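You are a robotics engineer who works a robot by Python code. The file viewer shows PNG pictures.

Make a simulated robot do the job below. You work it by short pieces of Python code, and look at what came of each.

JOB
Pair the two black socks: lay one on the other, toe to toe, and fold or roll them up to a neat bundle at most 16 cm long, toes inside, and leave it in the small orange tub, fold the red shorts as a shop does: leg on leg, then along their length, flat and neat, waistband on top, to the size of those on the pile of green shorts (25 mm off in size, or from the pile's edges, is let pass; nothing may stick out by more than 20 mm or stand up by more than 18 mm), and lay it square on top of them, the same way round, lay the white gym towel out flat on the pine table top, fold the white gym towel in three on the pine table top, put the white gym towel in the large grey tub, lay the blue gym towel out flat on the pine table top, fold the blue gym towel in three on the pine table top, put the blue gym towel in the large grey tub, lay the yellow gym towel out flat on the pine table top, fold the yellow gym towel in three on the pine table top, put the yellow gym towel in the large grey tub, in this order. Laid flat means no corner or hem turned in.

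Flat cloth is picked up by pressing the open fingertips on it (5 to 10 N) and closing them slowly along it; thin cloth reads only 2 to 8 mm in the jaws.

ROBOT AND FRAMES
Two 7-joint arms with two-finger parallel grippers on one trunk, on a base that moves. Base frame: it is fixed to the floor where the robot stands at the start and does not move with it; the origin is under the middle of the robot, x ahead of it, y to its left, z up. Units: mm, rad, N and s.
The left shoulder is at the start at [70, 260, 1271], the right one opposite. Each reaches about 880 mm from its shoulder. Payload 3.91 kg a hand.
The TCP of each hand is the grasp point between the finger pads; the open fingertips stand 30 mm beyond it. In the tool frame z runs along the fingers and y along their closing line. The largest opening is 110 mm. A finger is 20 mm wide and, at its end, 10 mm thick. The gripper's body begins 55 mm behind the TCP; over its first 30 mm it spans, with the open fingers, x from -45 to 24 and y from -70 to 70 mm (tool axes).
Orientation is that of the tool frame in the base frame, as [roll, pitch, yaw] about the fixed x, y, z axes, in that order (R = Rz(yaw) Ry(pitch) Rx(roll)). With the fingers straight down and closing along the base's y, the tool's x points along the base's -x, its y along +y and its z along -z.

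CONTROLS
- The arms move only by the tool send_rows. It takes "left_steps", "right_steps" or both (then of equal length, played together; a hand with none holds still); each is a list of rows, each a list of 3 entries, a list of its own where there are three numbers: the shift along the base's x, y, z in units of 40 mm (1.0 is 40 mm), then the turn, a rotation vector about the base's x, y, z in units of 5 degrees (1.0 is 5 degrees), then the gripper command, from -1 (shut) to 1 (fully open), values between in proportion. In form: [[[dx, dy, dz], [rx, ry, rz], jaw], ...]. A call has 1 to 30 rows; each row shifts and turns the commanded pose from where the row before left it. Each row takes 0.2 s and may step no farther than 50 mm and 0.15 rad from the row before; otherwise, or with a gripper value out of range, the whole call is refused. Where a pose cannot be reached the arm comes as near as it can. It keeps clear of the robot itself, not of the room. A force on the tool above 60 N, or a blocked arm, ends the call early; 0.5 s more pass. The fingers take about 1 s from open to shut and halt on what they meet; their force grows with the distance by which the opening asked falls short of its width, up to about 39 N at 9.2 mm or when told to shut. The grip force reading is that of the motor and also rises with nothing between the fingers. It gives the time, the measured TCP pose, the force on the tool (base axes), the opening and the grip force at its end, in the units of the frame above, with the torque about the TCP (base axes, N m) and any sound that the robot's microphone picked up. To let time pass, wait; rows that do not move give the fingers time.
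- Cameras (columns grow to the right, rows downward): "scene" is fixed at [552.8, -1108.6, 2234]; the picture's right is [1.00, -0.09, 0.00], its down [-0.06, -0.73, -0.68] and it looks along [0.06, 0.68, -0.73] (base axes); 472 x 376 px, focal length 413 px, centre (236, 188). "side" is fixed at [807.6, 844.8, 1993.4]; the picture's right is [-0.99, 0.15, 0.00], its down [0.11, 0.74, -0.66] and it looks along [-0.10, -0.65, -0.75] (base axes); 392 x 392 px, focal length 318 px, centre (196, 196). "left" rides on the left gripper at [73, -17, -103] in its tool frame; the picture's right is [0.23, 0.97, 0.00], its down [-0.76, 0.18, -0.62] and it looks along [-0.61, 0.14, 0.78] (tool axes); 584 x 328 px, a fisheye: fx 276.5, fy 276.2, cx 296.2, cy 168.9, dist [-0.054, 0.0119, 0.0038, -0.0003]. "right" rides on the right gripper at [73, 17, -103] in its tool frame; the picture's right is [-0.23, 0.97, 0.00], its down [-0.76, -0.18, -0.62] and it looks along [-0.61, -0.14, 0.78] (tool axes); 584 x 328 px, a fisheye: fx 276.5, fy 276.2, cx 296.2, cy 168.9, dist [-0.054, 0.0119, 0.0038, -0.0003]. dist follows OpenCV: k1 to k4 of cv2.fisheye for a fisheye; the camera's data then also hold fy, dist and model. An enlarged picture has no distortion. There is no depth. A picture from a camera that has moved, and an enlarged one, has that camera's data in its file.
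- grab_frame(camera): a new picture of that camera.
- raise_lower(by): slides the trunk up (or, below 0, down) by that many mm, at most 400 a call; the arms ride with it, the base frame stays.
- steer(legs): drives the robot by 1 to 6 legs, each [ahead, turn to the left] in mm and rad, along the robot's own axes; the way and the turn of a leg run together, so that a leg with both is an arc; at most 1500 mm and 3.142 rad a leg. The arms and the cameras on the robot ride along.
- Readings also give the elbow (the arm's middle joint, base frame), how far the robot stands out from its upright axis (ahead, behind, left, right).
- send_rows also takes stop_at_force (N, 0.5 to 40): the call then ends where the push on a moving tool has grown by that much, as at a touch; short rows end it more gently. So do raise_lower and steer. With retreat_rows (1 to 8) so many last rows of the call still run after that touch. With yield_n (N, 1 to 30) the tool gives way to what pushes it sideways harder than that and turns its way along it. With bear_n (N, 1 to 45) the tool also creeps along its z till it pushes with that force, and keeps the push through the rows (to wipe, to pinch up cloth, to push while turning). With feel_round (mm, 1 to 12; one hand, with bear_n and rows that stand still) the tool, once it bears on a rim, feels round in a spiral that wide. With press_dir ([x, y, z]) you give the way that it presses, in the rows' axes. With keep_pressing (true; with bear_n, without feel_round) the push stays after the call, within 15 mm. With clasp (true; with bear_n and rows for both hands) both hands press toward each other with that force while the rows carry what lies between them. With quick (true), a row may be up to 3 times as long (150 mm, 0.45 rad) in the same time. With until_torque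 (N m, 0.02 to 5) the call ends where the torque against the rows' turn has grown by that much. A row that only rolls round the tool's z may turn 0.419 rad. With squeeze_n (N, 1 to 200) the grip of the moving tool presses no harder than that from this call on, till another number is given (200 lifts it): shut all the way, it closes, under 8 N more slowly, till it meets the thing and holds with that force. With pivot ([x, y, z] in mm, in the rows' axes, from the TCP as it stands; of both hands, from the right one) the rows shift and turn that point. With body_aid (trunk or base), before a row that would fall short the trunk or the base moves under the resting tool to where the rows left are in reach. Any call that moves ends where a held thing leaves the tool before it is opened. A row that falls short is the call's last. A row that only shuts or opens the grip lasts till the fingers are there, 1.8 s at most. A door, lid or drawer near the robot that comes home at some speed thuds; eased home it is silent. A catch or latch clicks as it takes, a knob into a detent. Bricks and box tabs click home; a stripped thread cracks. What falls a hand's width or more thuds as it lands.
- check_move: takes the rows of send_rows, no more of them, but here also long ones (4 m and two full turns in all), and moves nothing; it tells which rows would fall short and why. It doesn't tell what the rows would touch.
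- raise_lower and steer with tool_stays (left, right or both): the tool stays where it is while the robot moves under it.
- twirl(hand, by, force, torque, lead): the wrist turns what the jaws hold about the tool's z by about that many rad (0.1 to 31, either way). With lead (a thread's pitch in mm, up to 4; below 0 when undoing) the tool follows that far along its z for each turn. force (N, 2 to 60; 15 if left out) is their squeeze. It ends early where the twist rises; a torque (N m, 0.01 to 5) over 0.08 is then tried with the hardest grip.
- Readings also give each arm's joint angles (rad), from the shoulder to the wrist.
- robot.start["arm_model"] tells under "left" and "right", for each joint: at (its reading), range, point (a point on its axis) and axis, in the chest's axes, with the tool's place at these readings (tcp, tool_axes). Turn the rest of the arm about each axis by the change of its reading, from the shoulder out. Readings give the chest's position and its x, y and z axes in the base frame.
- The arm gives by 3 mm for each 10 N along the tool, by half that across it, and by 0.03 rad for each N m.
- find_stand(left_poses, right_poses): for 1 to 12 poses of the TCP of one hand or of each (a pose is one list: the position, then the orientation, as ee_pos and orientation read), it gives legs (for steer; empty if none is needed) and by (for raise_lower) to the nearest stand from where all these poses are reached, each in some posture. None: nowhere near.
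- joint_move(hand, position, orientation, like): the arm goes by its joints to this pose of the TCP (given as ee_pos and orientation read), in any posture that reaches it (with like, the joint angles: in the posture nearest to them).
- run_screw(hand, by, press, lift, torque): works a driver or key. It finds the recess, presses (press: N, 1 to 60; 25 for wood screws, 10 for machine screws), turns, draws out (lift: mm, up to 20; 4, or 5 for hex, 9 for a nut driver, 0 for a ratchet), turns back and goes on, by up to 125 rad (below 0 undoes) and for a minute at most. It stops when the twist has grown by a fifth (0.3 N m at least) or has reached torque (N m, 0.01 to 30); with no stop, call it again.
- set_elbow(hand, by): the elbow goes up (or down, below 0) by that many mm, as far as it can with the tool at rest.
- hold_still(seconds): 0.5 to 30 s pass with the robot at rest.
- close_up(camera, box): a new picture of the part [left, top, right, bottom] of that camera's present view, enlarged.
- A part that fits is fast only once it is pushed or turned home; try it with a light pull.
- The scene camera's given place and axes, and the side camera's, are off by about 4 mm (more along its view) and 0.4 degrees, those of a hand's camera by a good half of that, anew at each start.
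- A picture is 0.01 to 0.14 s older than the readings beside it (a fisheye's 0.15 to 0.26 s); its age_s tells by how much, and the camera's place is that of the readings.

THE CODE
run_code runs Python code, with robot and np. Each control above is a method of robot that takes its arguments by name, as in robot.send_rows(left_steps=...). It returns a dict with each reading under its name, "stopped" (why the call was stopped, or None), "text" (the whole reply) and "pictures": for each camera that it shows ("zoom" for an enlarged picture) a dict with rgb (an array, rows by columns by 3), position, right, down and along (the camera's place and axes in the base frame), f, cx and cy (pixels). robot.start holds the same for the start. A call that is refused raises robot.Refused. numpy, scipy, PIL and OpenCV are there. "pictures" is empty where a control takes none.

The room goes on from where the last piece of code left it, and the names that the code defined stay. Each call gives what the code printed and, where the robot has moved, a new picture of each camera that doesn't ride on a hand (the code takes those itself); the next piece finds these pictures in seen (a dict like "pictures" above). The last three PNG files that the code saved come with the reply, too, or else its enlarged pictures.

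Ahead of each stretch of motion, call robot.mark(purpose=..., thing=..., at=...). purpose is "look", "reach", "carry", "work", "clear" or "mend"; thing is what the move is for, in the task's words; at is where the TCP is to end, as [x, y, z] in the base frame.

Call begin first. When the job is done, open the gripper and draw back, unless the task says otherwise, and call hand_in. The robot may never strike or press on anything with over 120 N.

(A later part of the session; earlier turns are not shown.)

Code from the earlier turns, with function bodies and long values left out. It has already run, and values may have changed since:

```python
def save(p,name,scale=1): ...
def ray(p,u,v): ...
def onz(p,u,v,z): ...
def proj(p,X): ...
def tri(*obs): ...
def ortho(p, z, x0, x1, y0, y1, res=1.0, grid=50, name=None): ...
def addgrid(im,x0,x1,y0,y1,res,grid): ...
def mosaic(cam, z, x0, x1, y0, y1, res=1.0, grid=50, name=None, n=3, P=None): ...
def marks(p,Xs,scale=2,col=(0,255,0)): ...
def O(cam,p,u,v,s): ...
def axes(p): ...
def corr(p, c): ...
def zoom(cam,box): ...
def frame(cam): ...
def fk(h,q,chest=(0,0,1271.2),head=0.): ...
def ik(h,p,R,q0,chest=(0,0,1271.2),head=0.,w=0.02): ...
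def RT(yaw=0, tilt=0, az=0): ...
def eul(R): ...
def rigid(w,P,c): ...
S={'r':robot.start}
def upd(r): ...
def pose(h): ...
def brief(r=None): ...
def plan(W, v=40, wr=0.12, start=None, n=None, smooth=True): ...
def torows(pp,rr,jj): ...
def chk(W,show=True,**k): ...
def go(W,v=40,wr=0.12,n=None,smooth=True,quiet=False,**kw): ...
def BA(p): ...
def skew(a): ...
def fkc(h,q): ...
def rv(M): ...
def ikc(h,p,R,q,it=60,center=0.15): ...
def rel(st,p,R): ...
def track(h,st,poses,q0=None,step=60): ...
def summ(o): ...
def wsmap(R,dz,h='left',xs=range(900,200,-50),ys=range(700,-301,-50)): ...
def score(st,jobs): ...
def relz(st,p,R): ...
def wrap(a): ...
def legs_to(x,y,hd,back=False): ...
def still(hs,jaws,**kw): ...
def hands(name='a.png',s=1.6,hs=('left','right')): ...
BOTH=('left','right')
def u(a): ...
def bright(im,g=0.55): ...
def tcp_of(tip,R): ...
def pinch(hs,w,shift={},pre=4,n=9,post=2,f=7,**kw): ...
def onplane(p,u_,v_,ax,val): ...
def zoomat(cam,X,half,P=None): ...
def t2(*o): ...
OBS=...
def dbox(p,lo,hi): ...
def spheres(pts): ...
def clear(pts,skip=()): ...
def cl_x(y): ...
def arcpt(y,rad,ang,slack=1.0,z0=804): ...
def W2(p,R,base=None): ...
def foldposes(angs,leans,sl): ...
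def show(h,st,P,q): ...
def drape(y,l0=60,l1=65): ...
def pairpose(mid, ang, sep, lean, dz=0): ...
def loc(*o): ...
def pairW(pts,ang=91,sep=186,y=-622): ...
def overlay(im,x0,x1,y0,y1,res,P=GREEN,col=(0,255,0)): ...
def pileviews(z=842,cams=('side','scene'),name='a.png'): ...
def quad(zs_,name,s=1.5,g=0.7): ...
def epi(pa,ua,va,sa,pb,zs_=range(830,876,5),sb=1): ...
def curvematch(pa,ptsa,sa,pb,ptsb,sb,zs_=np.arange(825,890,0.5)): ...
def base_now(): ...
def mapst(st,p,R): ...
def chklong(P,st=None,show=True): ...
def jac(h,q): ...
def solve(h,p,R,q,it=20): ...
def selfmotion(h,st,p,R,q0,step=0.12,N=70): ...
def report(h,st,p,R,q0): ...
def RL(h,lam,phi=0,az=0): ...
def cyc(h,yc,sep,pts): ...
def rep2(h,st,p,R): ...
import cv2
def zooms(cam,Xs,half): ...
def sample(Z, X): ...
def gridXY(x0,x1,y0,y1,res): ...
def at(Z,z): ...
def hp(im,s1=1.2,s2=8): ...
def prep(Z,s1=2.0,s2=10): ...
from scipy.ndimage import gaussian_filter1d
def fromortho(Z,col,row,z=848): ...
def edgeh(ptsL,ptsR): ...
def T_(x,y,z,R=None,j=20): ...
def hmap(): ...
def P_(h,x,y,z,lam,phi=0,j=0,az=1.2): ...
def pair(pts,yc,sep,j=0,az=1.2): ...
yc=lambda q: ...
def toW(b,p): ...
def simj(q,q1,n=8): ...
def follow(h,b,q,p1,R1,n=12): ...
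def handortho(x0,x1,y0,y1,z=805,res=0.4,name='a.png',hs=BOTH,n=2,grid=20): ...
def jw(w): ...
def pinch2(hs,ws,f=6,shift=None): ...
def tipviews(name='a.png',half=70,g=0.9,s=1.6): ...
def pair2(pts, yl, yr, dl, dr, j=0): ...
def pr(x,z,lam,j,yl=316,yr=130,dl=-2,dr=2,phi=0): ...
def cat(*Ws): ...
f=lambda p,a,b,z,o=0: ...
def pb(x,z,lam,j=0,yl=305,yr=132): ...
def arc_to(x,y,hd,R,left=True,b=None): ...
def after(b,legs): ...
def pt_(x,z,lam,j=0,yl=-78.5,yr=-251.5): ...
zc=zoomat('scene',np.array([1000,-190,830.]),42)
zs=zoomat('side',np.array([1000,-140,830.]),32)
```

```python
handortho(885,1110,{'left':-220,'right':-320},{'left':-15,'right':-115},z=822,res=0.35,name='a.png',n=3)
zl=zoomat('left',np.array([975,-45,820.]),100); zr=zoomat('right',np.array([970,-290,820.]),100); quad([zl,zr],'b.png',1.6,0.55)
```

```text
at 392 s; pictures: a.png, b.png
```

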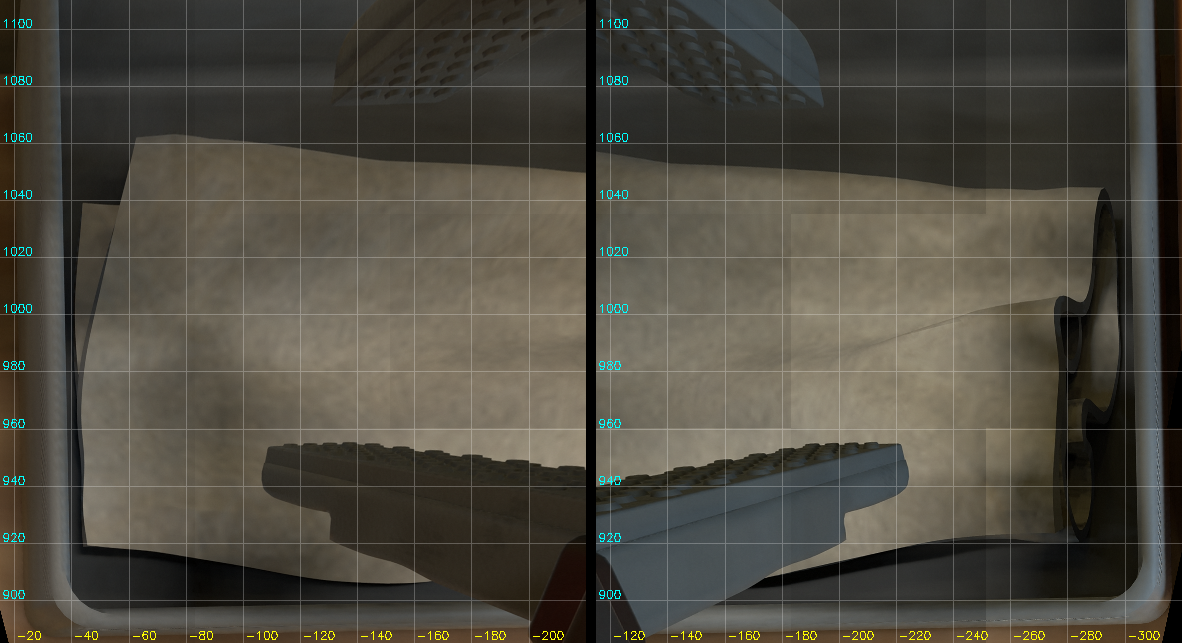

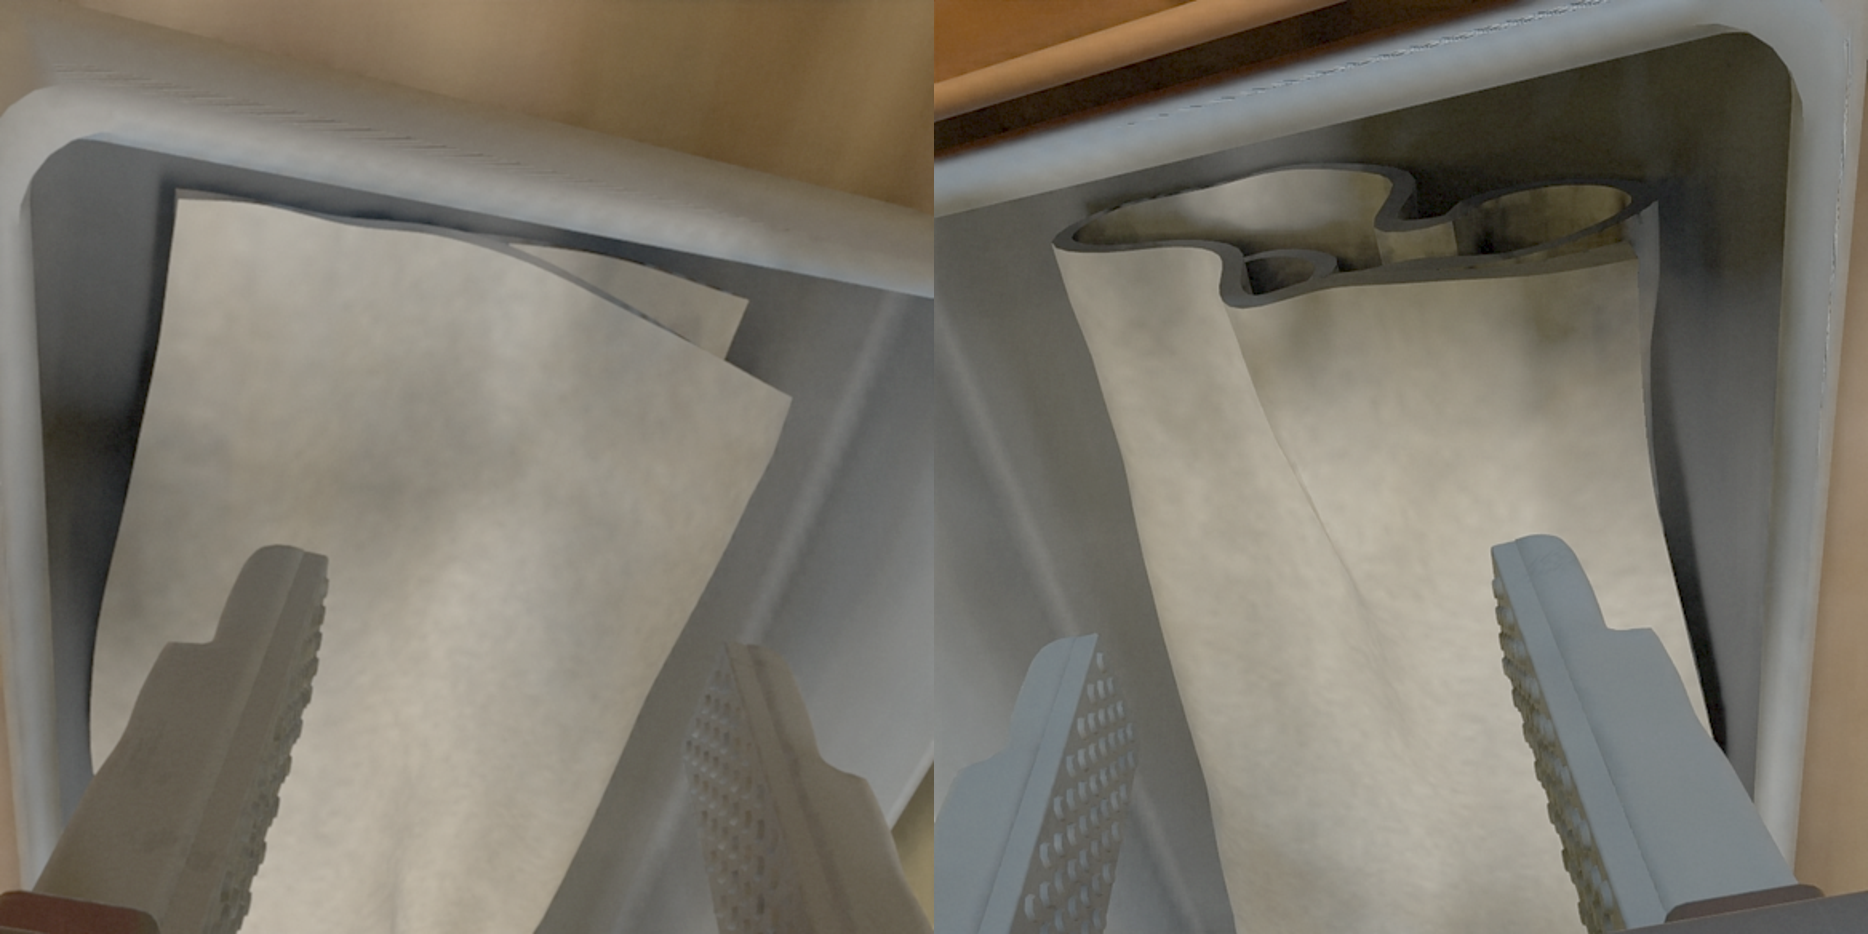

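```python
def heightmap(x0,x1,y0,y1,z0,z1,half=55,nx=2,ny=3,step=15,sig=10):
    G=[(x,y,(z0+z1)/2) for x in np.linspace(x0,x1,2*nx+1)[1::2] for y in np.linspace(y0,y1,2*ny+1)[1::2]]
    PL,PR=prep(zooms('left',G,half),1.5,10),prep(zooms('right',G,half),1.5,10)
    gx,gy=gridXY(x0,x1,y0,y1,0.6); zz=np.arange(z0,z1,1.0); C=[]
    f=lambda x: cv2.GaussianBlur(x,(0,0),sig)
    for z in zz:
        X=np.stack([gx,gy,np.full_like(gx,z)],-1); a_=sample(PL,X)[...,0]; b_=sample(PR,X)[...,0]
        C.append(f(a_*b_)/np.sqrt(f(a_*a_)*f(b_*b_)+1e-14))
    C=gaussian_filter1d(np.array(C),0.7,axis=0); Hm=zz[C.argmax(0)]; Cm=C.max(0); k=int(step/0.6)
    for i in range(k//2,gx.shape[0],k):
        print('%4d'%int(gx[i,0]),' '.join(('%3d'%(Hm[i,j]-800) if Cm[i,j]>0.3 else '  .') for j in range(k//2,gx.shape[1],k)))
    print('    ',' '.join('%3d'%abs(gy[0,j]) for j in range(k//2,gx.shape[1],k)))
heightmap(905,1070,-300,-35,803,856,half=70)
```

```text
1062   .  26  26  33  43  28  24  23  20  20  23  21  46  20  20  20   3   6
1047  22  13  29  33  33  30  30  30  32  31  30  30  29  28  23  18  16   .
1032  30   .   .  44  45  35  35  35  35  35  34  32  30  29  27  27   .  54
1017   .   .   .   .  30  32  30  30  50  53  48  24  25  25  24   .  10  41
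1002   .   .   .  26  27  26  25  23  23  23  23  23  23  23   .   .   .   .
 987   .   .   .   .  23  23  23  23  23  23  23  29  33  34   .   5   .  24
 972   .   .   .  33   .  24  23   .   .  32  34  34   .   .   .   3   .  52
 957  29   .   .  29   .   .   .   .  29  32   .   .   .   .   4   .   .   .
 942   .   .   .   .   .   .   .   .   .  38   .   .   .   .   4  39   .   .
 927  19   .   .   .  43  44   .   .   .  55   .  43  18   7   .   .   .   .
 912  53   .  36   .   .   .  43   .   5  39   .   .   .   .  45   .   .   .
      42  57  72  87 102 117 132 147 162 177 192 207 222 237 252 267 282 297
at 392 s; pictures: 1087_zoom.png, 1089_zoom.png, 1091_zoom.png
```

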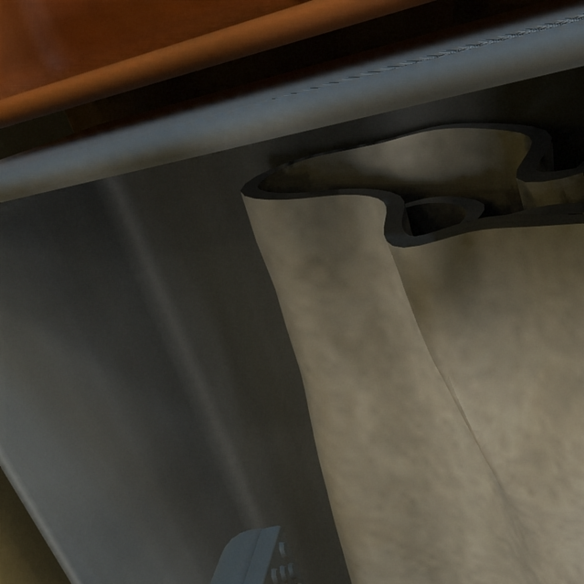

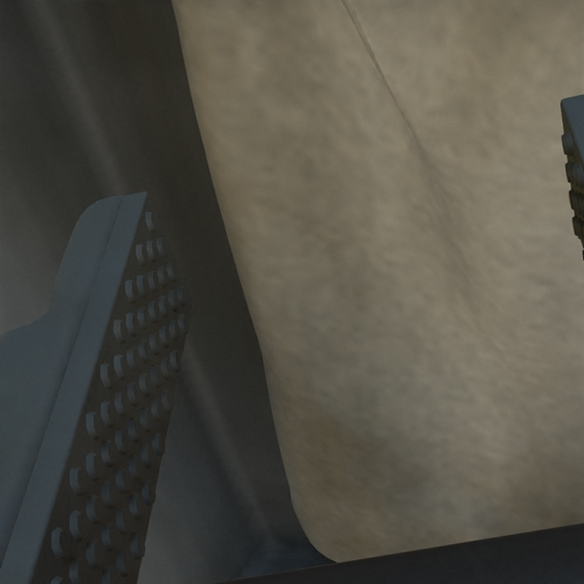

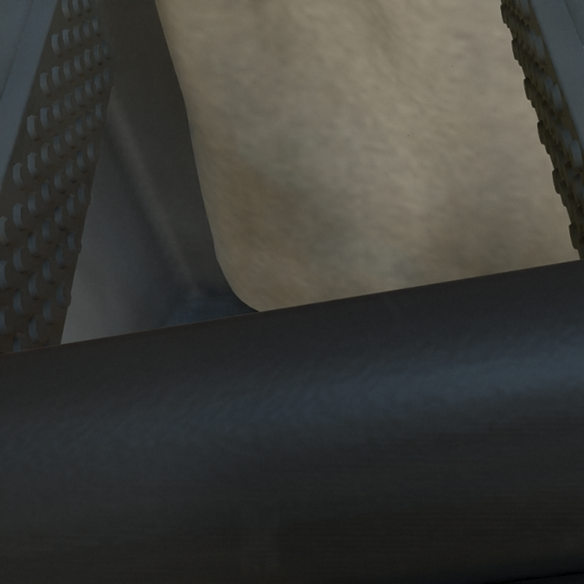

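```python
robot.mark(purpose='work',thing='white gym towel (smooth it in the tub)',at=[983,-80,850])
def ps(x,z,lam,j): return {'left':[P_('left',x+3,-78,z,lam,0,j)],'right':[P_('right',x-2,-262,z,lam,0,j)]}
W=cat(ps(970,866,12,70),ps(981,846,3,70),ps(983,824,0.5,70))
t=chklong(W)
for h in BOTH:
    T=track(h,tuple(base_now()),[(w[0],w[1]) for w in W[h]],np.array(S['r'][h+'_joint angles']))
    print(h,[(clear(x['pts'],skip=('white',)),np.round(x['pts'][4]).tolist()) for x in T])
```

```text
every row is in reach
left [((-9, 'blue1'), [908.0, -81.0, 1156.0]), ((-31, 'blue1'), [937.0, -98.0, 1132.0]), ((-4, 'blue1'), [935.0, -102.0, 1100.0])]
right [((-6, 'yellow1'), [912.0, -266.0, 1158.0]), ((-44, 'yellow1'), [952.0, -255.0, 1141.0]), ((-27, 'yellow1'), [964.0, -252.0, 1119.0])]
at 392 s; pictures: scene, side
```

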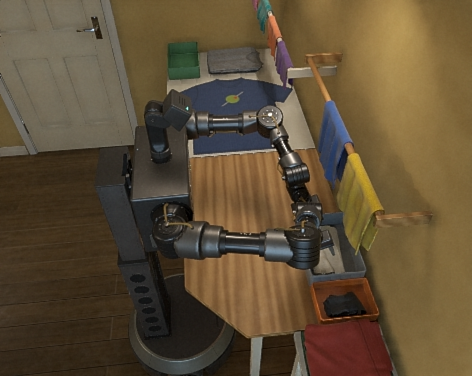

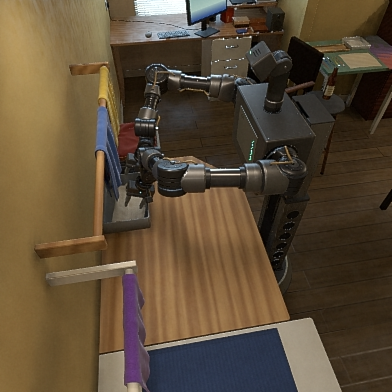

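```python
def ps(x,z,lam,phi,j): return {'left':[P_('left',x+3,-86,z,lam,phi,j)],'right':[P_('right',x-2,-250,z,lam,phi,j)]}
W=cat(ps(962,872,16,14,70),ps(978,848,6,23,70),ps(982,827,1,23,70))
t=chklong(W)
for h in BOTH:
    T=track(h,tuple(base_now()),[(w[0],w[1]) for w in W[h]],np.array(S['r'][h+'_joint angles']))
    print(h,[(clear(x['pts'],skip=('white',)),np.round(x['pts'][4]).tolist()) for x in T])
    p,R,_=W[h][-1]; print([np.round(p+R@np.array(c,float)).tolist() for c in [(24,0,-55),(95,0,-85),(12,0,-30)]])
```

```text
every row is in reach
left [((5, 'blue1'), [894.0, -12.0, 1150.0]), ((-24, 'blue1'), [937.0, 21.0, 1121.0]), ((-10, 'blue1'), [954.0, 11.0, 1102.0])]
[[983.0, -31.0, 896.0], [981.0, 46.0, 896.0], [983.0, -52.0, 878.0]]
right [((13, 'yellow1'), [893.0, -329.0, 1150.0]), ((-20, 'yellow1'), [938.0, -357.0, 1122.0]), ((-11, 'yellow1'), [959.0, -349.0, 1103.0])]
[[980.0, -305.0, 896.0], [982.0, -382.0, 896.0], [980.0, -285.0, 878.0]]
at 392 s; pictures: scene, side
```

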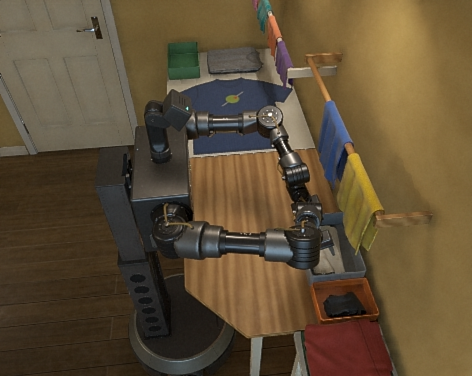

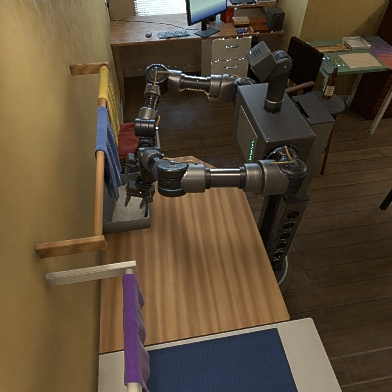

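```python
def ps(x,z,lam,j,dl=2,dr=-2): return {'left':[P_('left',x+dl,-80,z,lam,0,j)],'right':[P_('right',x+dr,-258,z,lam,0,j)]}
r=go(cat(ps(948,866,16,4),ps(945,828,13,4)),v=14)
j=jw(4); r=robot.send_rows(left_steps=[[[0,0,0],[0,0,0],j]]*4,right_steps=[[[0,0,0],[0,0,0],j]]*4,bear_n=4,press_dir=[0,0,-1]); upd(r); brief()
robot.mark(purpose='clear',thing='white gym towel',at=[890,-80,960])
r=go(cat(ps(946,870,16,20),ps(915,945,40,38)),v=22)
hands('a.png',1.6)
```

```text
t 393.9 stopped: None | base [341.3, -104.1, 0.037] chest z 1247.1
  left [940.0, -81.1, 856.5] [167.   -0.2  91.3] F [-0.1, 0.1, 0.3] w 3.9 gf 0.1 elb [775.0, 103.0, 1212.0] q [ 1.52 -0.11 -2.04  1.12 -1.06 -0.08  1.26]
  right [936.6, -258.4, 856.8] [-166.7    0.2  -88.7] F [0.1, -0.4, 0.6] w 4.2 gf 0.0 elb [790.0, -446.0, 1231.0] q [ 1.57  0.33 -2.08  1.52 -0.98 -0.2   1.2 ]
  >> left joints allow a turn about the tool's z of: [4.538, -2.094] | right joints allow a turn about the tool's z of: [1.92, -4.363] | stops so far: 2
  off: {'left': [-0.3, -1.0, -0.7], 'right': [0.3, -0.3, -0.4]} 6 rows
t 395.1 stopped: None | base [341.3, -104.1, 0.037] chest z 1247.1
  left [939.4, -81.0, 851.2] [167.   -0.2  91.3] F [-0.6, 0.4, 0.8] w 3.9 gf 0.0 elb [775.0, 102.0, 1208.0] q [ 1.5  -0.11 -2.04  1.12 -1.06 -0.08  1.26]
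  right [936.0, -258.8, 851.9] [-166.6    0.2  -88.8] F [0.3, -0.1, 1.6] w 3.9 gf 0.0 elb [790.0, -446.0, 1227.0] q [ 1.56  0.33 -2.08  1.51 -0.97 -0.2   1.2 ]
  >> left joints allow a turn about the tool's z of: [4.538, -2.094] | right joints allow a turn about the tool's z of: [1.92, -4.363] | stops so far: 2
t 397.9 stopped: None | base [341.3, -104.1, 0.037] chest z 1246.2
  left [898.3, -80.2, 968.4] [ 1.401e+02 -1.000e-01  9.090e+01] F [-0.1, 1.3, 0.3] w 37.7 gf 0.1 elb [774.0, 113.0, 1298.0] q [ 1.75 -0.08 -2.03  1.77 -1.26 -0.59  1.86]
  right [893.4, -258.4, 968.5] [-140.2    0.   -88.9] F [-0.1, -0.3, 0.4] w 38.0 gf 0.1 elb [783.0, -457.0, 1301.0] q [ 1.77  0.36 -2.1   2.11 -1.2  -0.76  1.75]
  >> left joints allow a turn about the tool's z of: [3.491, -1.222] | right joints allow a turn about the tool's z of: [1.222, -4.712] | stops so far: 2
  off: {'left': [0.6, 0.2, 0.4], 'right': [-0.3, 0.0, 0.5]} 7 rows
at 398 s; pictures: scene, side, a.png
```

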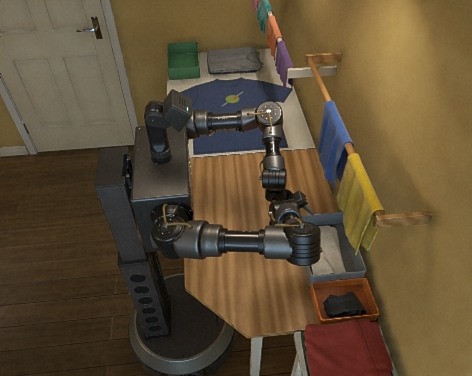

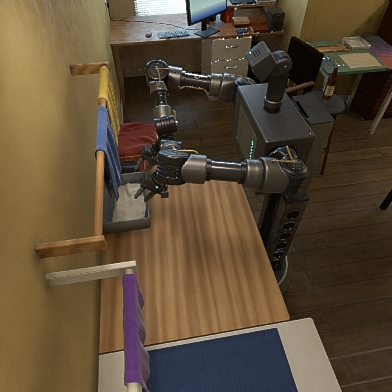

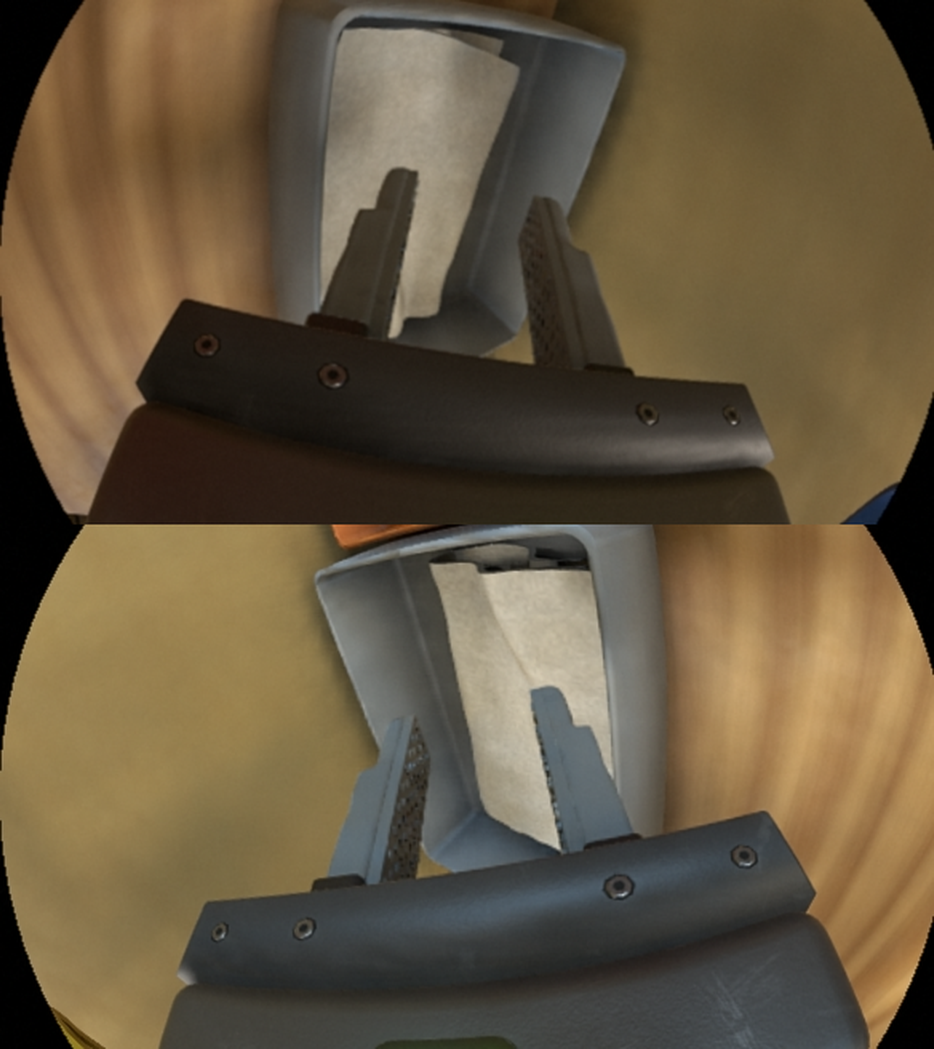

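```python
OBS.pop('white',None)
def bl(x,z,lam,phi=20,j=38,yl=72,yr=-108): return {'left':[P_('left',x-2,yl,z,lam,phi,j)],'right':[P_('right',x+2,yr,z,lam,phi,j)]}
seq=cat(bl(935,1030,90),bl(960,1112,138),bl(975,1174,140),bl(925,1200,135),bl(895,1300,128),bl(885,1480,120),bl(880,1660,112))
chklong(seq)
for back in (60,120,200):
    b=base_now(); e=after(b,[[-back,back/215*0.314]])
    print(back,np.round(e,2)); chklong(seq,(e[0],e[1],e[2],b[3]))
```

```text
left hand would fall short: row 2, 3, 4, 5, 6, 7 (row 2: joint 3, 6 at its end (1 is at the shoulder); short by 63.0 mm and 0.768 rad; another posture of the arm reaches the last pose; with body_aid the robot looks for a place from which the rows are in reach)
right hand would fall short: row 1, 2, 3, 4, 5, 6, 7 (row 1: joint 3, 5 at its end (1 is at the shoulder); short by 65.0 mm and 0.401 rad; another posture of the arm reaches the last pose; with body_aid the robot looks for a place from which the rows are in reach)
60 [ 2.8151e+02 -1.0894e+02  1.2000e-01]
right hand would fall short: row 2, 3, 4, 5 (row 2: joint 3, 6 at its end (1 is at the shoulder); short by 33.0 mm and 0.401 rad; another posture of the arm reaches the last pose; with body_aid the robot looks for a place from which the rows are in reach)
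120 [ 2.2238e+02 -1.1900e+02  2.1000e-01]
right hand would fall short: row 1 (row 1: joint 3 at its end (1 is at the shoulder); short by 48.0 mm and 0.314 rad; another posture of the arm reaches the last pose; with body_aid the robot looks for a place from which the rows are in reach)
200 [ 145.34 -140.38    0.33]
left hand would fall short: row 2, 3, 4 (row 2: the arm is stretched; short by 31.0 mm and 0.367 rad; another posture of the arm reaches the last pose; with body_aid the robot looks for a place from which the rows are in reach)
at 398 s; pictures: scene, side
```

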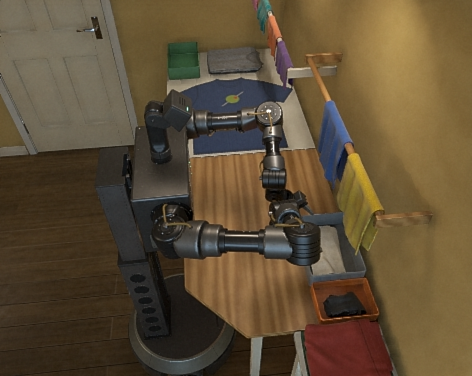

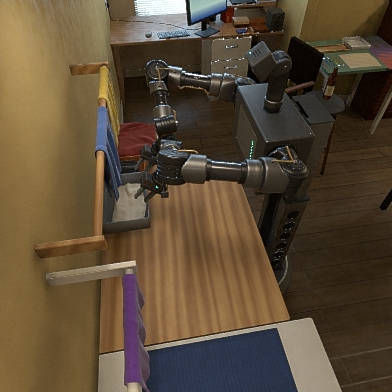

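```python
b=base_now(); e=after(b,[[-135,0.19]]); st=(e[0],e[1],e[2],b[3]); print(np.round(e,2))
rest=cat(bl(958,1112,138),bl(975,1174,140),bl(925,1200,135),bl(880,1300,128),bl(850,1480,120),bl(830,1680,112))
for via in ([bl(900,1000,70,15,yl=60,yr=-120),bl(940,1050,110)],[bl(930,980,80,20),bl(950,1050,120)],[bl(880,1000,85,20,yl=80,yr=-110),bl(930,1070,125)],[bl(940,1020,75,25),bl(950,1060,110,25)]):
    chklong(cat(*via,rest),st)
```

```text
[ 207.68 -121.84    0.23]
every row is in reach
every row is in reach
right hand would fall short: row 1, 2, 3, 4, 5, 6, 7, 8 (row 1: joint 3 at its end (1 is at the shoulder); short by 26.0 mm and 0.227 rad; another posture of the arm reaches the last pose; with body_aid the robot looks for a place from which the rows are in reach)
every row is in reach
at 398 s; pictures: scene, side
```

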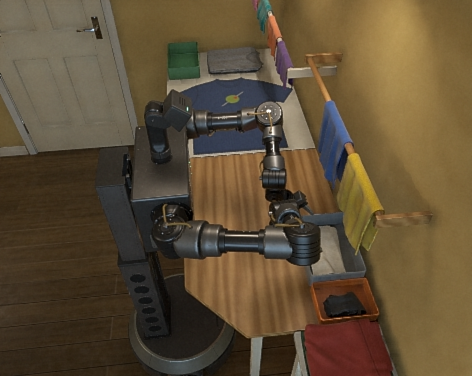

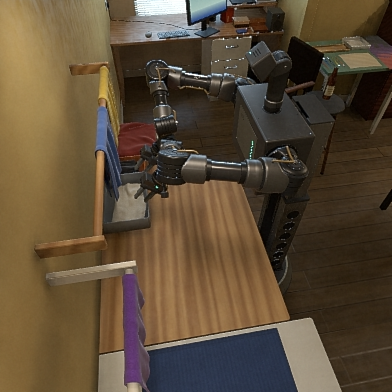

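```python
def safe_go(W,then=None,**kw):
    pk={k:v for k,v in kw.items() if k in('v','wr','n','smooth')}
    t=chk(W,show=False,**pk)['text']
    if 'every row is in reach' not in t:
        print('NOT MOVED:',t); return None
    return go(W,**kw)
robot.mark(purpose='reach',thing='blue gym towel',at=[955,80,1152])
r=robot.steer(legs=[[-135,0.19]]); upd(r); brief()
W=cat(bl(930,1020,75,22),bl(945,1060,110,22),bl(955,1108,138))
chklong(cat(W,bl(975,1174,140),bl(925,1200,135),bl(880,1300,128),bl(850,1480,120),bl(830,1680,112)))
r=safe_go(W,v=30)
if r:
    zl=zoomat('left',np.array([985,30,1158.]),105); zr=zoomat('right',np.array([985,-70,1158.]),105)
    print(quad([zl,zr],'a.png',1.6,g=0.6))
```

```text
t 399.6 stopped: None | base [205.8, -122.1, 0.228] chest z 1246.2
  left [750.5, 7.0, 969.0] [ 1.400e+02 -1.000e-01  1.017e+02] F [-0.2, 1.5, 0.6] w 37.7 gf 0.1 elb [594.0, 173.0, 1298.0] q [ 1.74 -0.08 -2.03  1.77 -1.26 -0.59  1.86]
  right [779.5, -169.1, 969.0] [-1.401e+02 -1.000e-01 -7.810e+01] F [-0.1, -0.2, 0.5] w 38.0 gf 0.0 elb [709.0, -386.0, 1301.0] q [ 1.76  0.36 -2.1   2.11 -1.2  -0.76  1.75]
  >> stops so far: 2
every row is in reach
t 404.1 stopped: None | base [205.9, -122.0, 0.228] chest z 1245.6
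  left [934.9, 82.2, 1085.9] [ 43.7 -14.7  77.5] F [-3.0, 4.5, 1.4] w 37.7 gf 0.0 elb [540.0, 138.0, 1043.0] q [ 0.95 -0.15 -0.96  0.33  0.89  0.93 -0.68]
  right [939.7, -118.4, 1086.2] [-44.1 -14.7 -75.1] F [0.2, -0.5, 0.5] w 38.0 gf 0.1 elb [654.0, -358.0, 1040.0] q [ 1.01  0.26 -1.81  0.9   1.46 -0.1  -0.74]
  >> left joints allow a turn about the tool's z of: [2.269, -5.236] | right joints allow a turn about the tool's z of: [5.236, -2.269] | stops so far: 2
  off: {'left': [1.0, 0.3, -1.2], 'right': [1.3, 0.3, -0.9]} 18 rows
[0, 934]
at 404 s; pictures: scene, side, a.png
```

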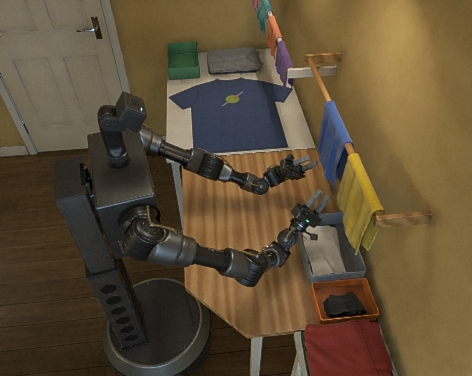

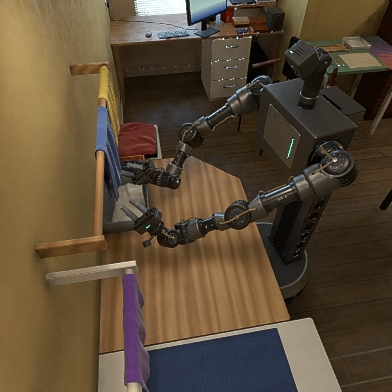

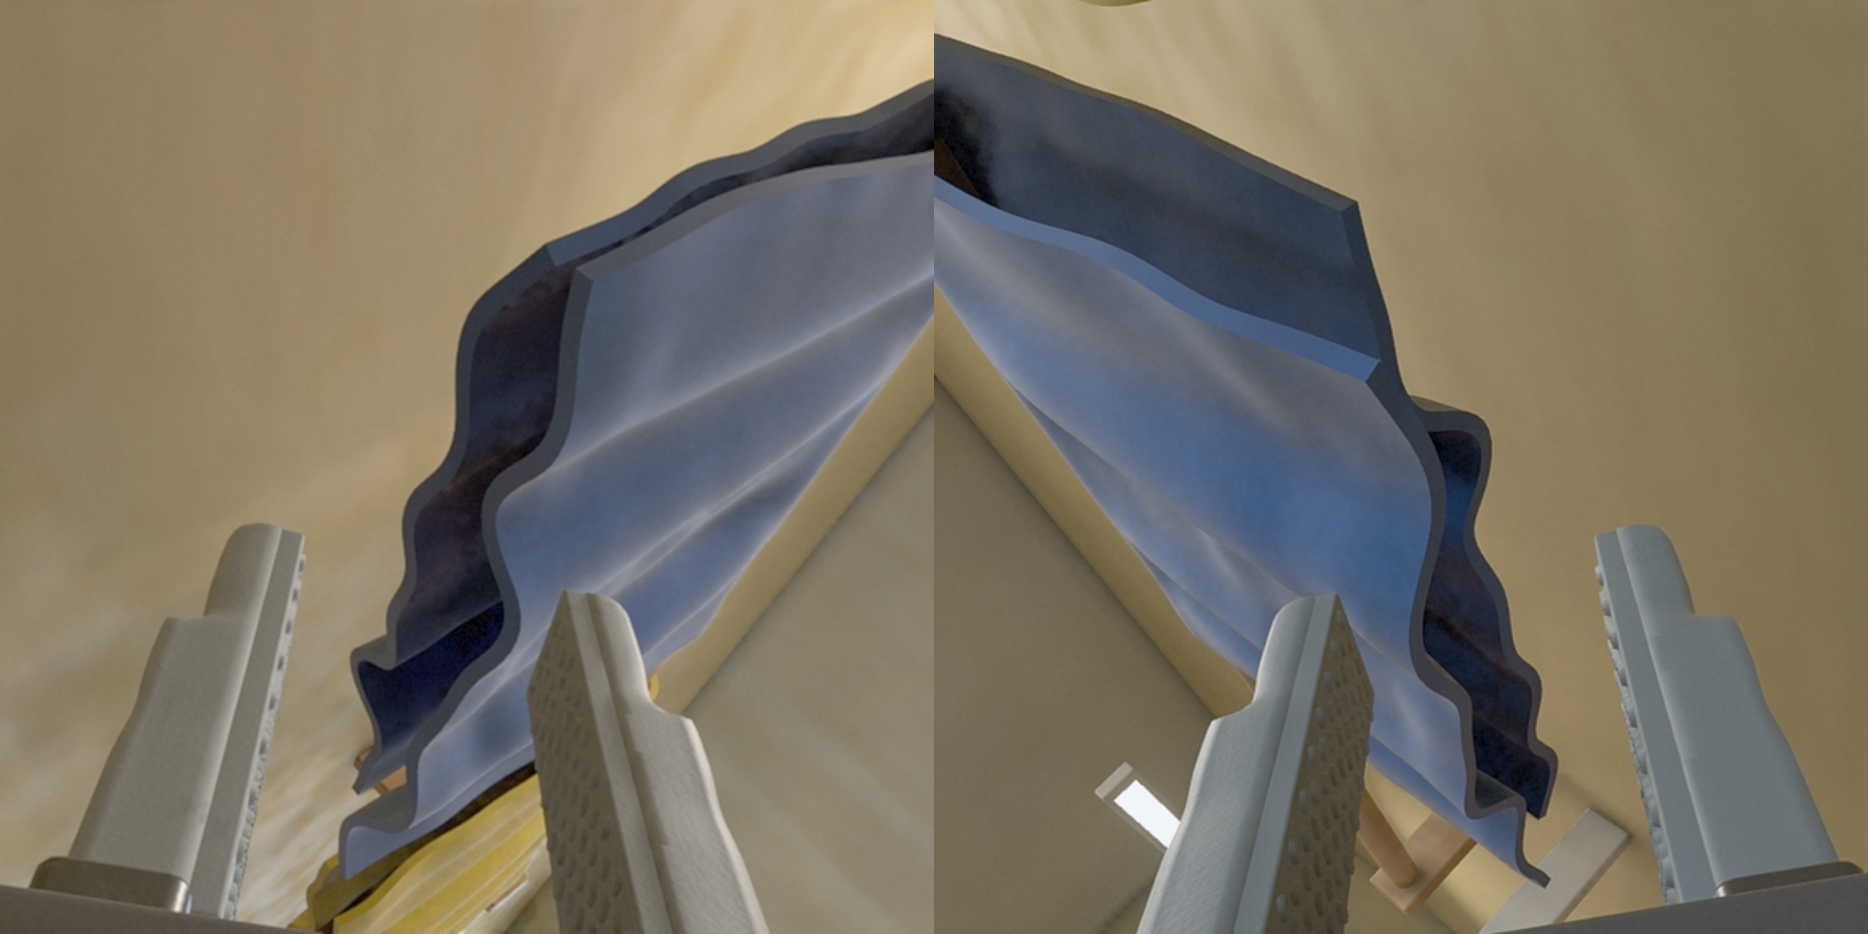

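```python
A1=t2((zl,585,273,1.6),(zr,1547-934,883,1.6)); A2=t2((zl,343,876,1.6),(zr,1373-934,370,1.6))
B1=t2((zl,549,254,1.6),(zr,1542-934,815,1.6)); B2=t2((zl,357,790,1.6),(zr,1350-934,205,1.6))
print('front',A1,A2); print('rear',B1,B2)
def trace(p,pts,z,o=0): return [np.round(onz(p,(a-o)/1.6,b/1.6,z)[:2]).tolist() for a,b in pts]
print('fL',trace(zl,[(585,273),(572,330),(565,400),(548,450),(505,482),(490,520),(505,580)],A1[0][2]))
print('fR',trace(zr,[(1373,370),(1405,415),(1432,460),(1438,510),(1427,570),(1417,640)],A2[0][2],934))
print('rL',trace(zl,[(549,254),(490,298),(465,345),(461,430),(440,475),(412,505)],B1[0][2]))
print('rR',trace(zr,[(1350,205),(1368,280),(1388,350),(1410,405),(1470,420),(1485,450),(1470,530)],B2[0][2],934))
```

```text
front (array([ 975.,  102., 1151.]), array([1.6, 1.6])) (array([ 978., -122., 1144.]), array([1.3, 1.3]))
rear (array([ 992.,   92., 1166.]), array([1.8, 1.8])) (array([1003., -129., 1174.]), array([1.6, 1.6]))
fL [[973.0, 103.0], [971.0, 94.0], [968.0, 83.0], [967.0, 72.0], [974.0, 59.0], [974.0, 49.0], [965.0, 39.0]]
fR [[980.0, -122.0], [983.0, -110.0], [985.0, -98.0], [982.0, -87.0], [975.0, -76.0], [966.0, -62.0]]
rL [[990.0, 92.0], [999.0, 78.0], [1002.0, 65.0], [997.0, 47.0], [999.0, 33.0], [1005.0, 19.0]]
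rR [[1006.0, -128.0], [1004.0, -114.0], [1003.0, -99.0], [1004.0, -84.0], [1018.0, -68.0], [1020.0, -57.0], [1008.0, -40.0]]
at 404 s; pictures: none, as the robot has not moved
```

```python
W={'left':[P_('left',966,78,1138,140,20,38),P_('left',969,78,1175,140,20,38)],'right':[P_('right',978,-99,1134,140,20,38),P_('right',981,-99,1171,140,20,38)]}
r=safe_go(W,v=15)
if r:
    Z0=tipviews('a.png',75,0.6)
```

```text
t 405.8 stopped: None | base [205.9, -122.0, 0.228] chest z 1246.5
  left [951.1, 87.6, 1153.7] [ 41.9 -15.   78. ] F [-3.2, 4.7, 1.6] w 37.7 gf 0.1 elb [556.0, 151.0, 1073.0] q [ 1.05 -0.12 -1.14  0.35  0.99  0.74 -0.53]
  right [963.5, -110.2, 1149.6] [-41.6 -15.4 -75.7] F [0.0, -0.6, 0.5] w 38.0 gf 0.0 elb [662.0, -365.1, 1054.0] q [ 1.02  0.29 -1.53  1.    1.25  0.06 -0.87]
  >> left joints allow a turn about the tool's z of: [2.443, -5.411] | right joints allow a turn about the tool's z of: [5.236, -2.269] | stops so far: 2
  off: {'left': [0.4, -0.3, 0.3], 'right': [0.4, -0.6, 0.2]} 6 rows
at 407 s; pictures: scene, side, a.png
```

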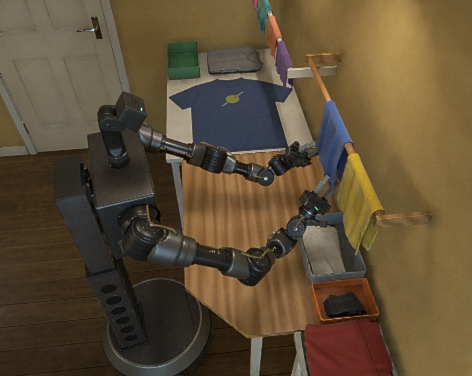

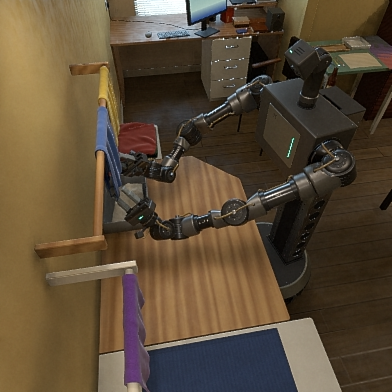

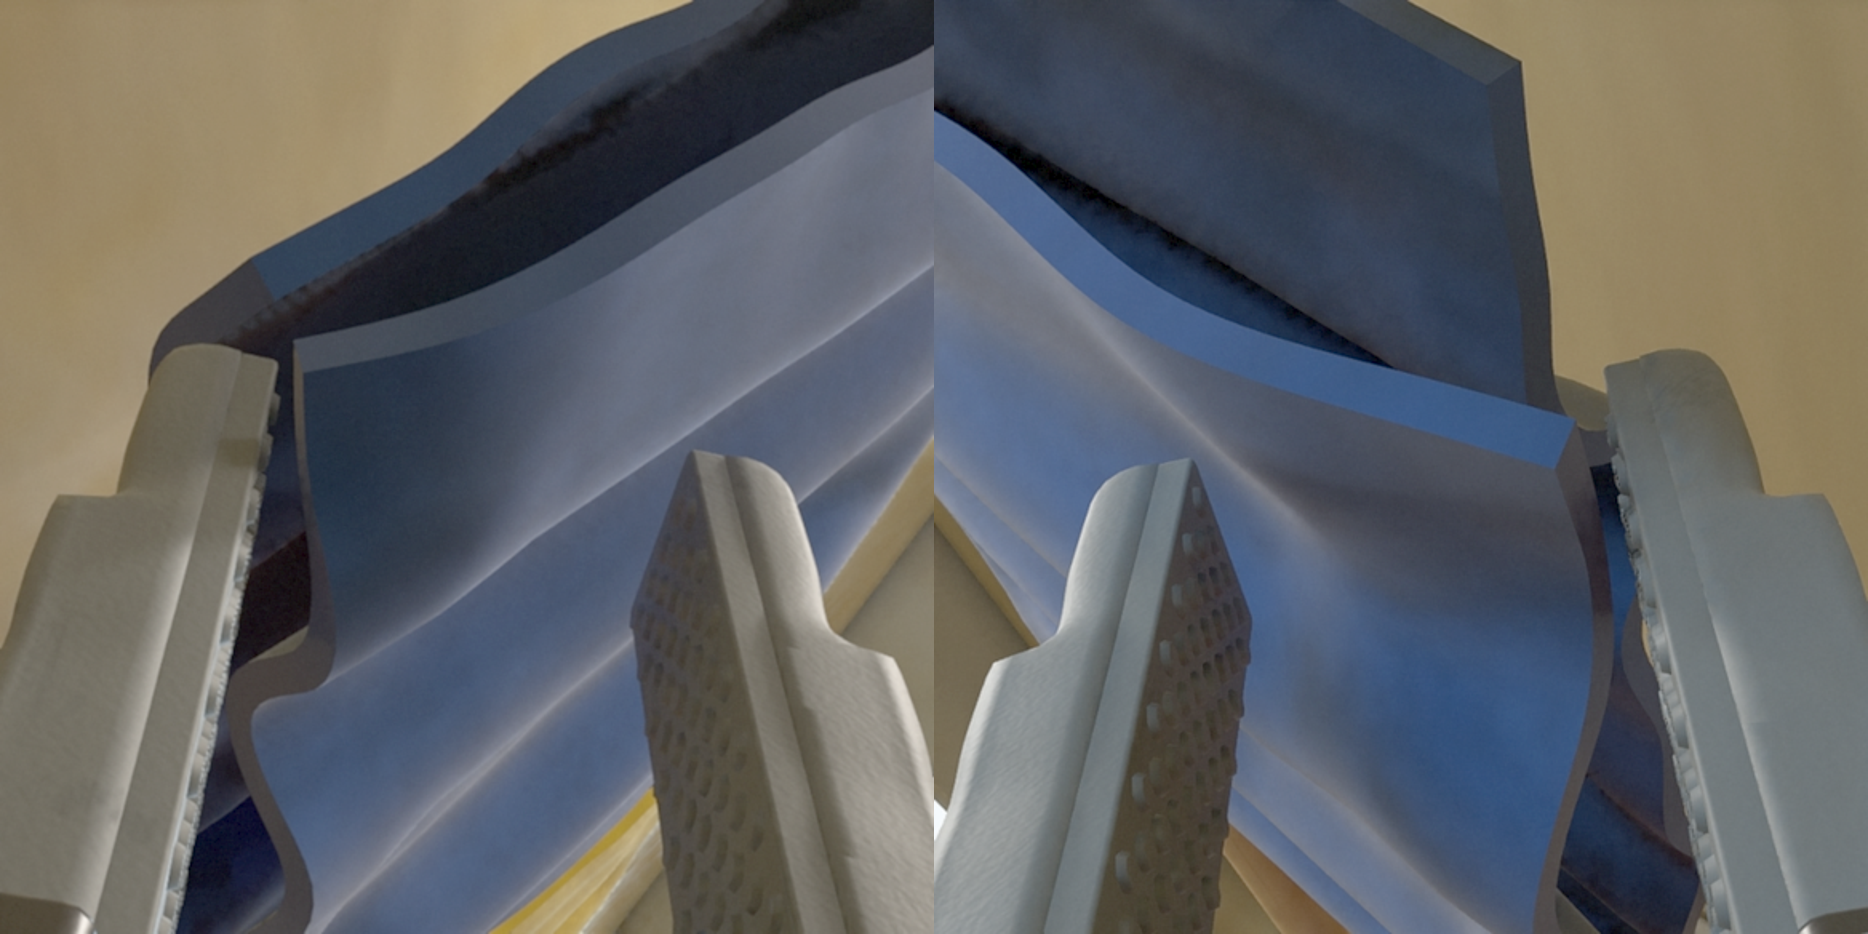

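```python
r=still(BOTH,[18,0])
Z0=tipviews('a.png',75,0.6)
```

```text
t 412.5 stopped: None | base [205.9, -122.0, 0.228] chest z 1246.5
  left [950.8, 87.4, 1153.9] [ 41.9 -15.   78. ] F [-3.0, 4.6, 1.7] w 3.6 gf 15.0 elb [556.0, 151.0, 1073.0] q [ 1.05 -0.12 -1.14  0.35  0.99  0.73 -0.52]
  right [963.5, -110.1, 1149.5] [-41.8 -15.4 -75.7] F [0.0, -0.7, 0.8] w 7.8 gf 37.3 elb [662.0, -366.0, 1054.0] q [ 1.02  0.29 -1.53  1.    1.25  0.06 -0.87]
  >> left joints allow a turn about the tool's z of: [2.443, -5.411] | right joints allow a turn about the tool's z of: [5.236, -2.269] | stops so far: 2
at 413 s; pictures: scene, side, a.png
```

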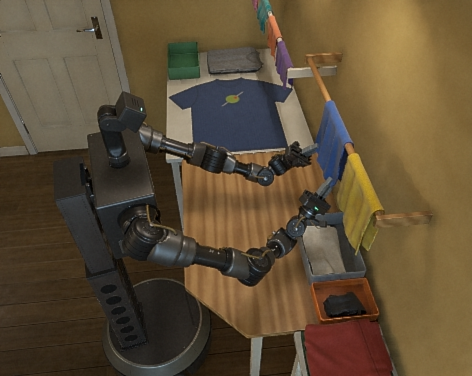

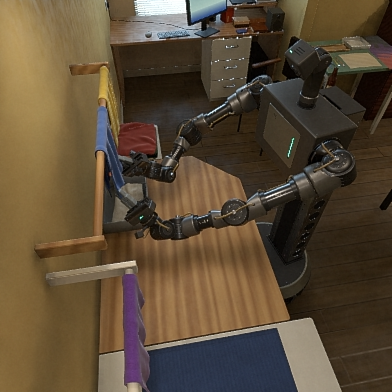

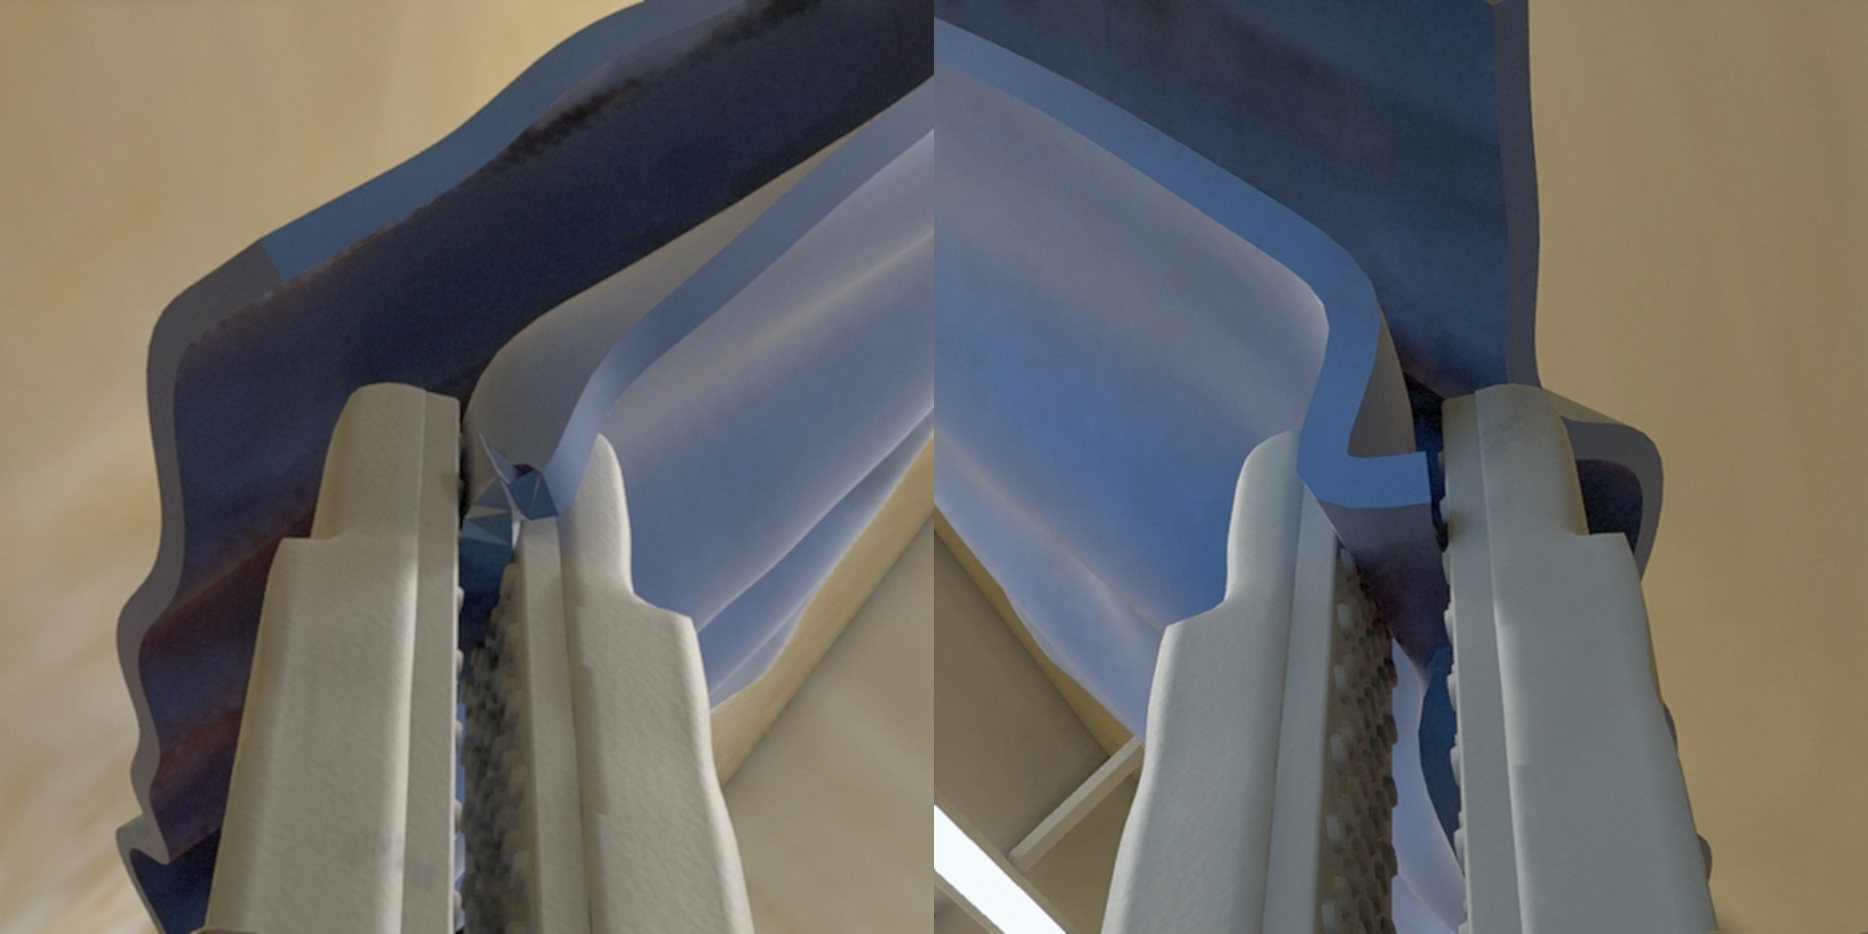

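```python
robot.mark(purpose='mend',thing='blue gym towel (regrip the curled hem)',at=[955,87,1153])
r=still(BOTH,[30])
W={'left':[P_('left',976,78,1176,143,20,30)],'right':[P_('right',989,-99,1172,143,20,30)]}
r=safe_go(W,v=6)
Z0=tipviews('a.png',75,0.6)
```

```text
t 413.5 stopped: None | base [205.9, -122.0, 0.228] chest z 1246.5
  left [951.1, 87.4, 1153.7] [ 41.9 -15.   77.9] F [-3.0, 4.3, 1.5] w 29.6 gf 0.0 elb [556.0, 151.0, 1073.0] q [ 1.05 -0.12 -1.14  0.35  0.99  0.74 -0.53]
  right [963.0, -110.0, 1150.0] [-41.8 -15.4 -75.7] F [0.0, -0.6, 0.5] w 29.9 gf 0.1 elb [662.0, -366.0, 1054.0] q [ 1.02  0.29 -1.53  1.01  1.24  0.06 -0.87]
  >> left joints allow a turn about the tool's z of: [2.443, -5.411] | right joints allow a turn about the tool's z of: [5.236, -2.269] | stops so far: 2
t 415.2 stopped: None | base [205.9, -122.0, 0.228] chest z 1246.3
  left [958.4, 87.5, 1154.1] [ 38.8 -15.9  78.8] F [-2.9, 4.6, 1.6] w 29.6 gf 0.0 elb [562.0, 138.0, 1085.0] q [ 1.06 -0.17 -0.8   0.29  0.71  1.02 -0.83]
  right [972.5, -109.8, 1149.0] [-38.6 -15.9 -76.1] F [-0.1, -0.6, 0.5] w 29.9 gf 0.0 elb [657.0, -341.0, 1047.0] q [ 1.    0.22 -1.43  0.84  1.23  0.21 -0.81]
  >> left joints allow a turn about the tool's z of: [2.094, -5.061] | right joints allow a turn about the tool's z of: [5.934, -2.443] | stops so far: 2
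  off: {'left': [-0.4, -0.4, 0.6], 'right': [0.2, -0.2, -0.5]} 2 rows
at 416 s; pictures: scene, side, a.png
```

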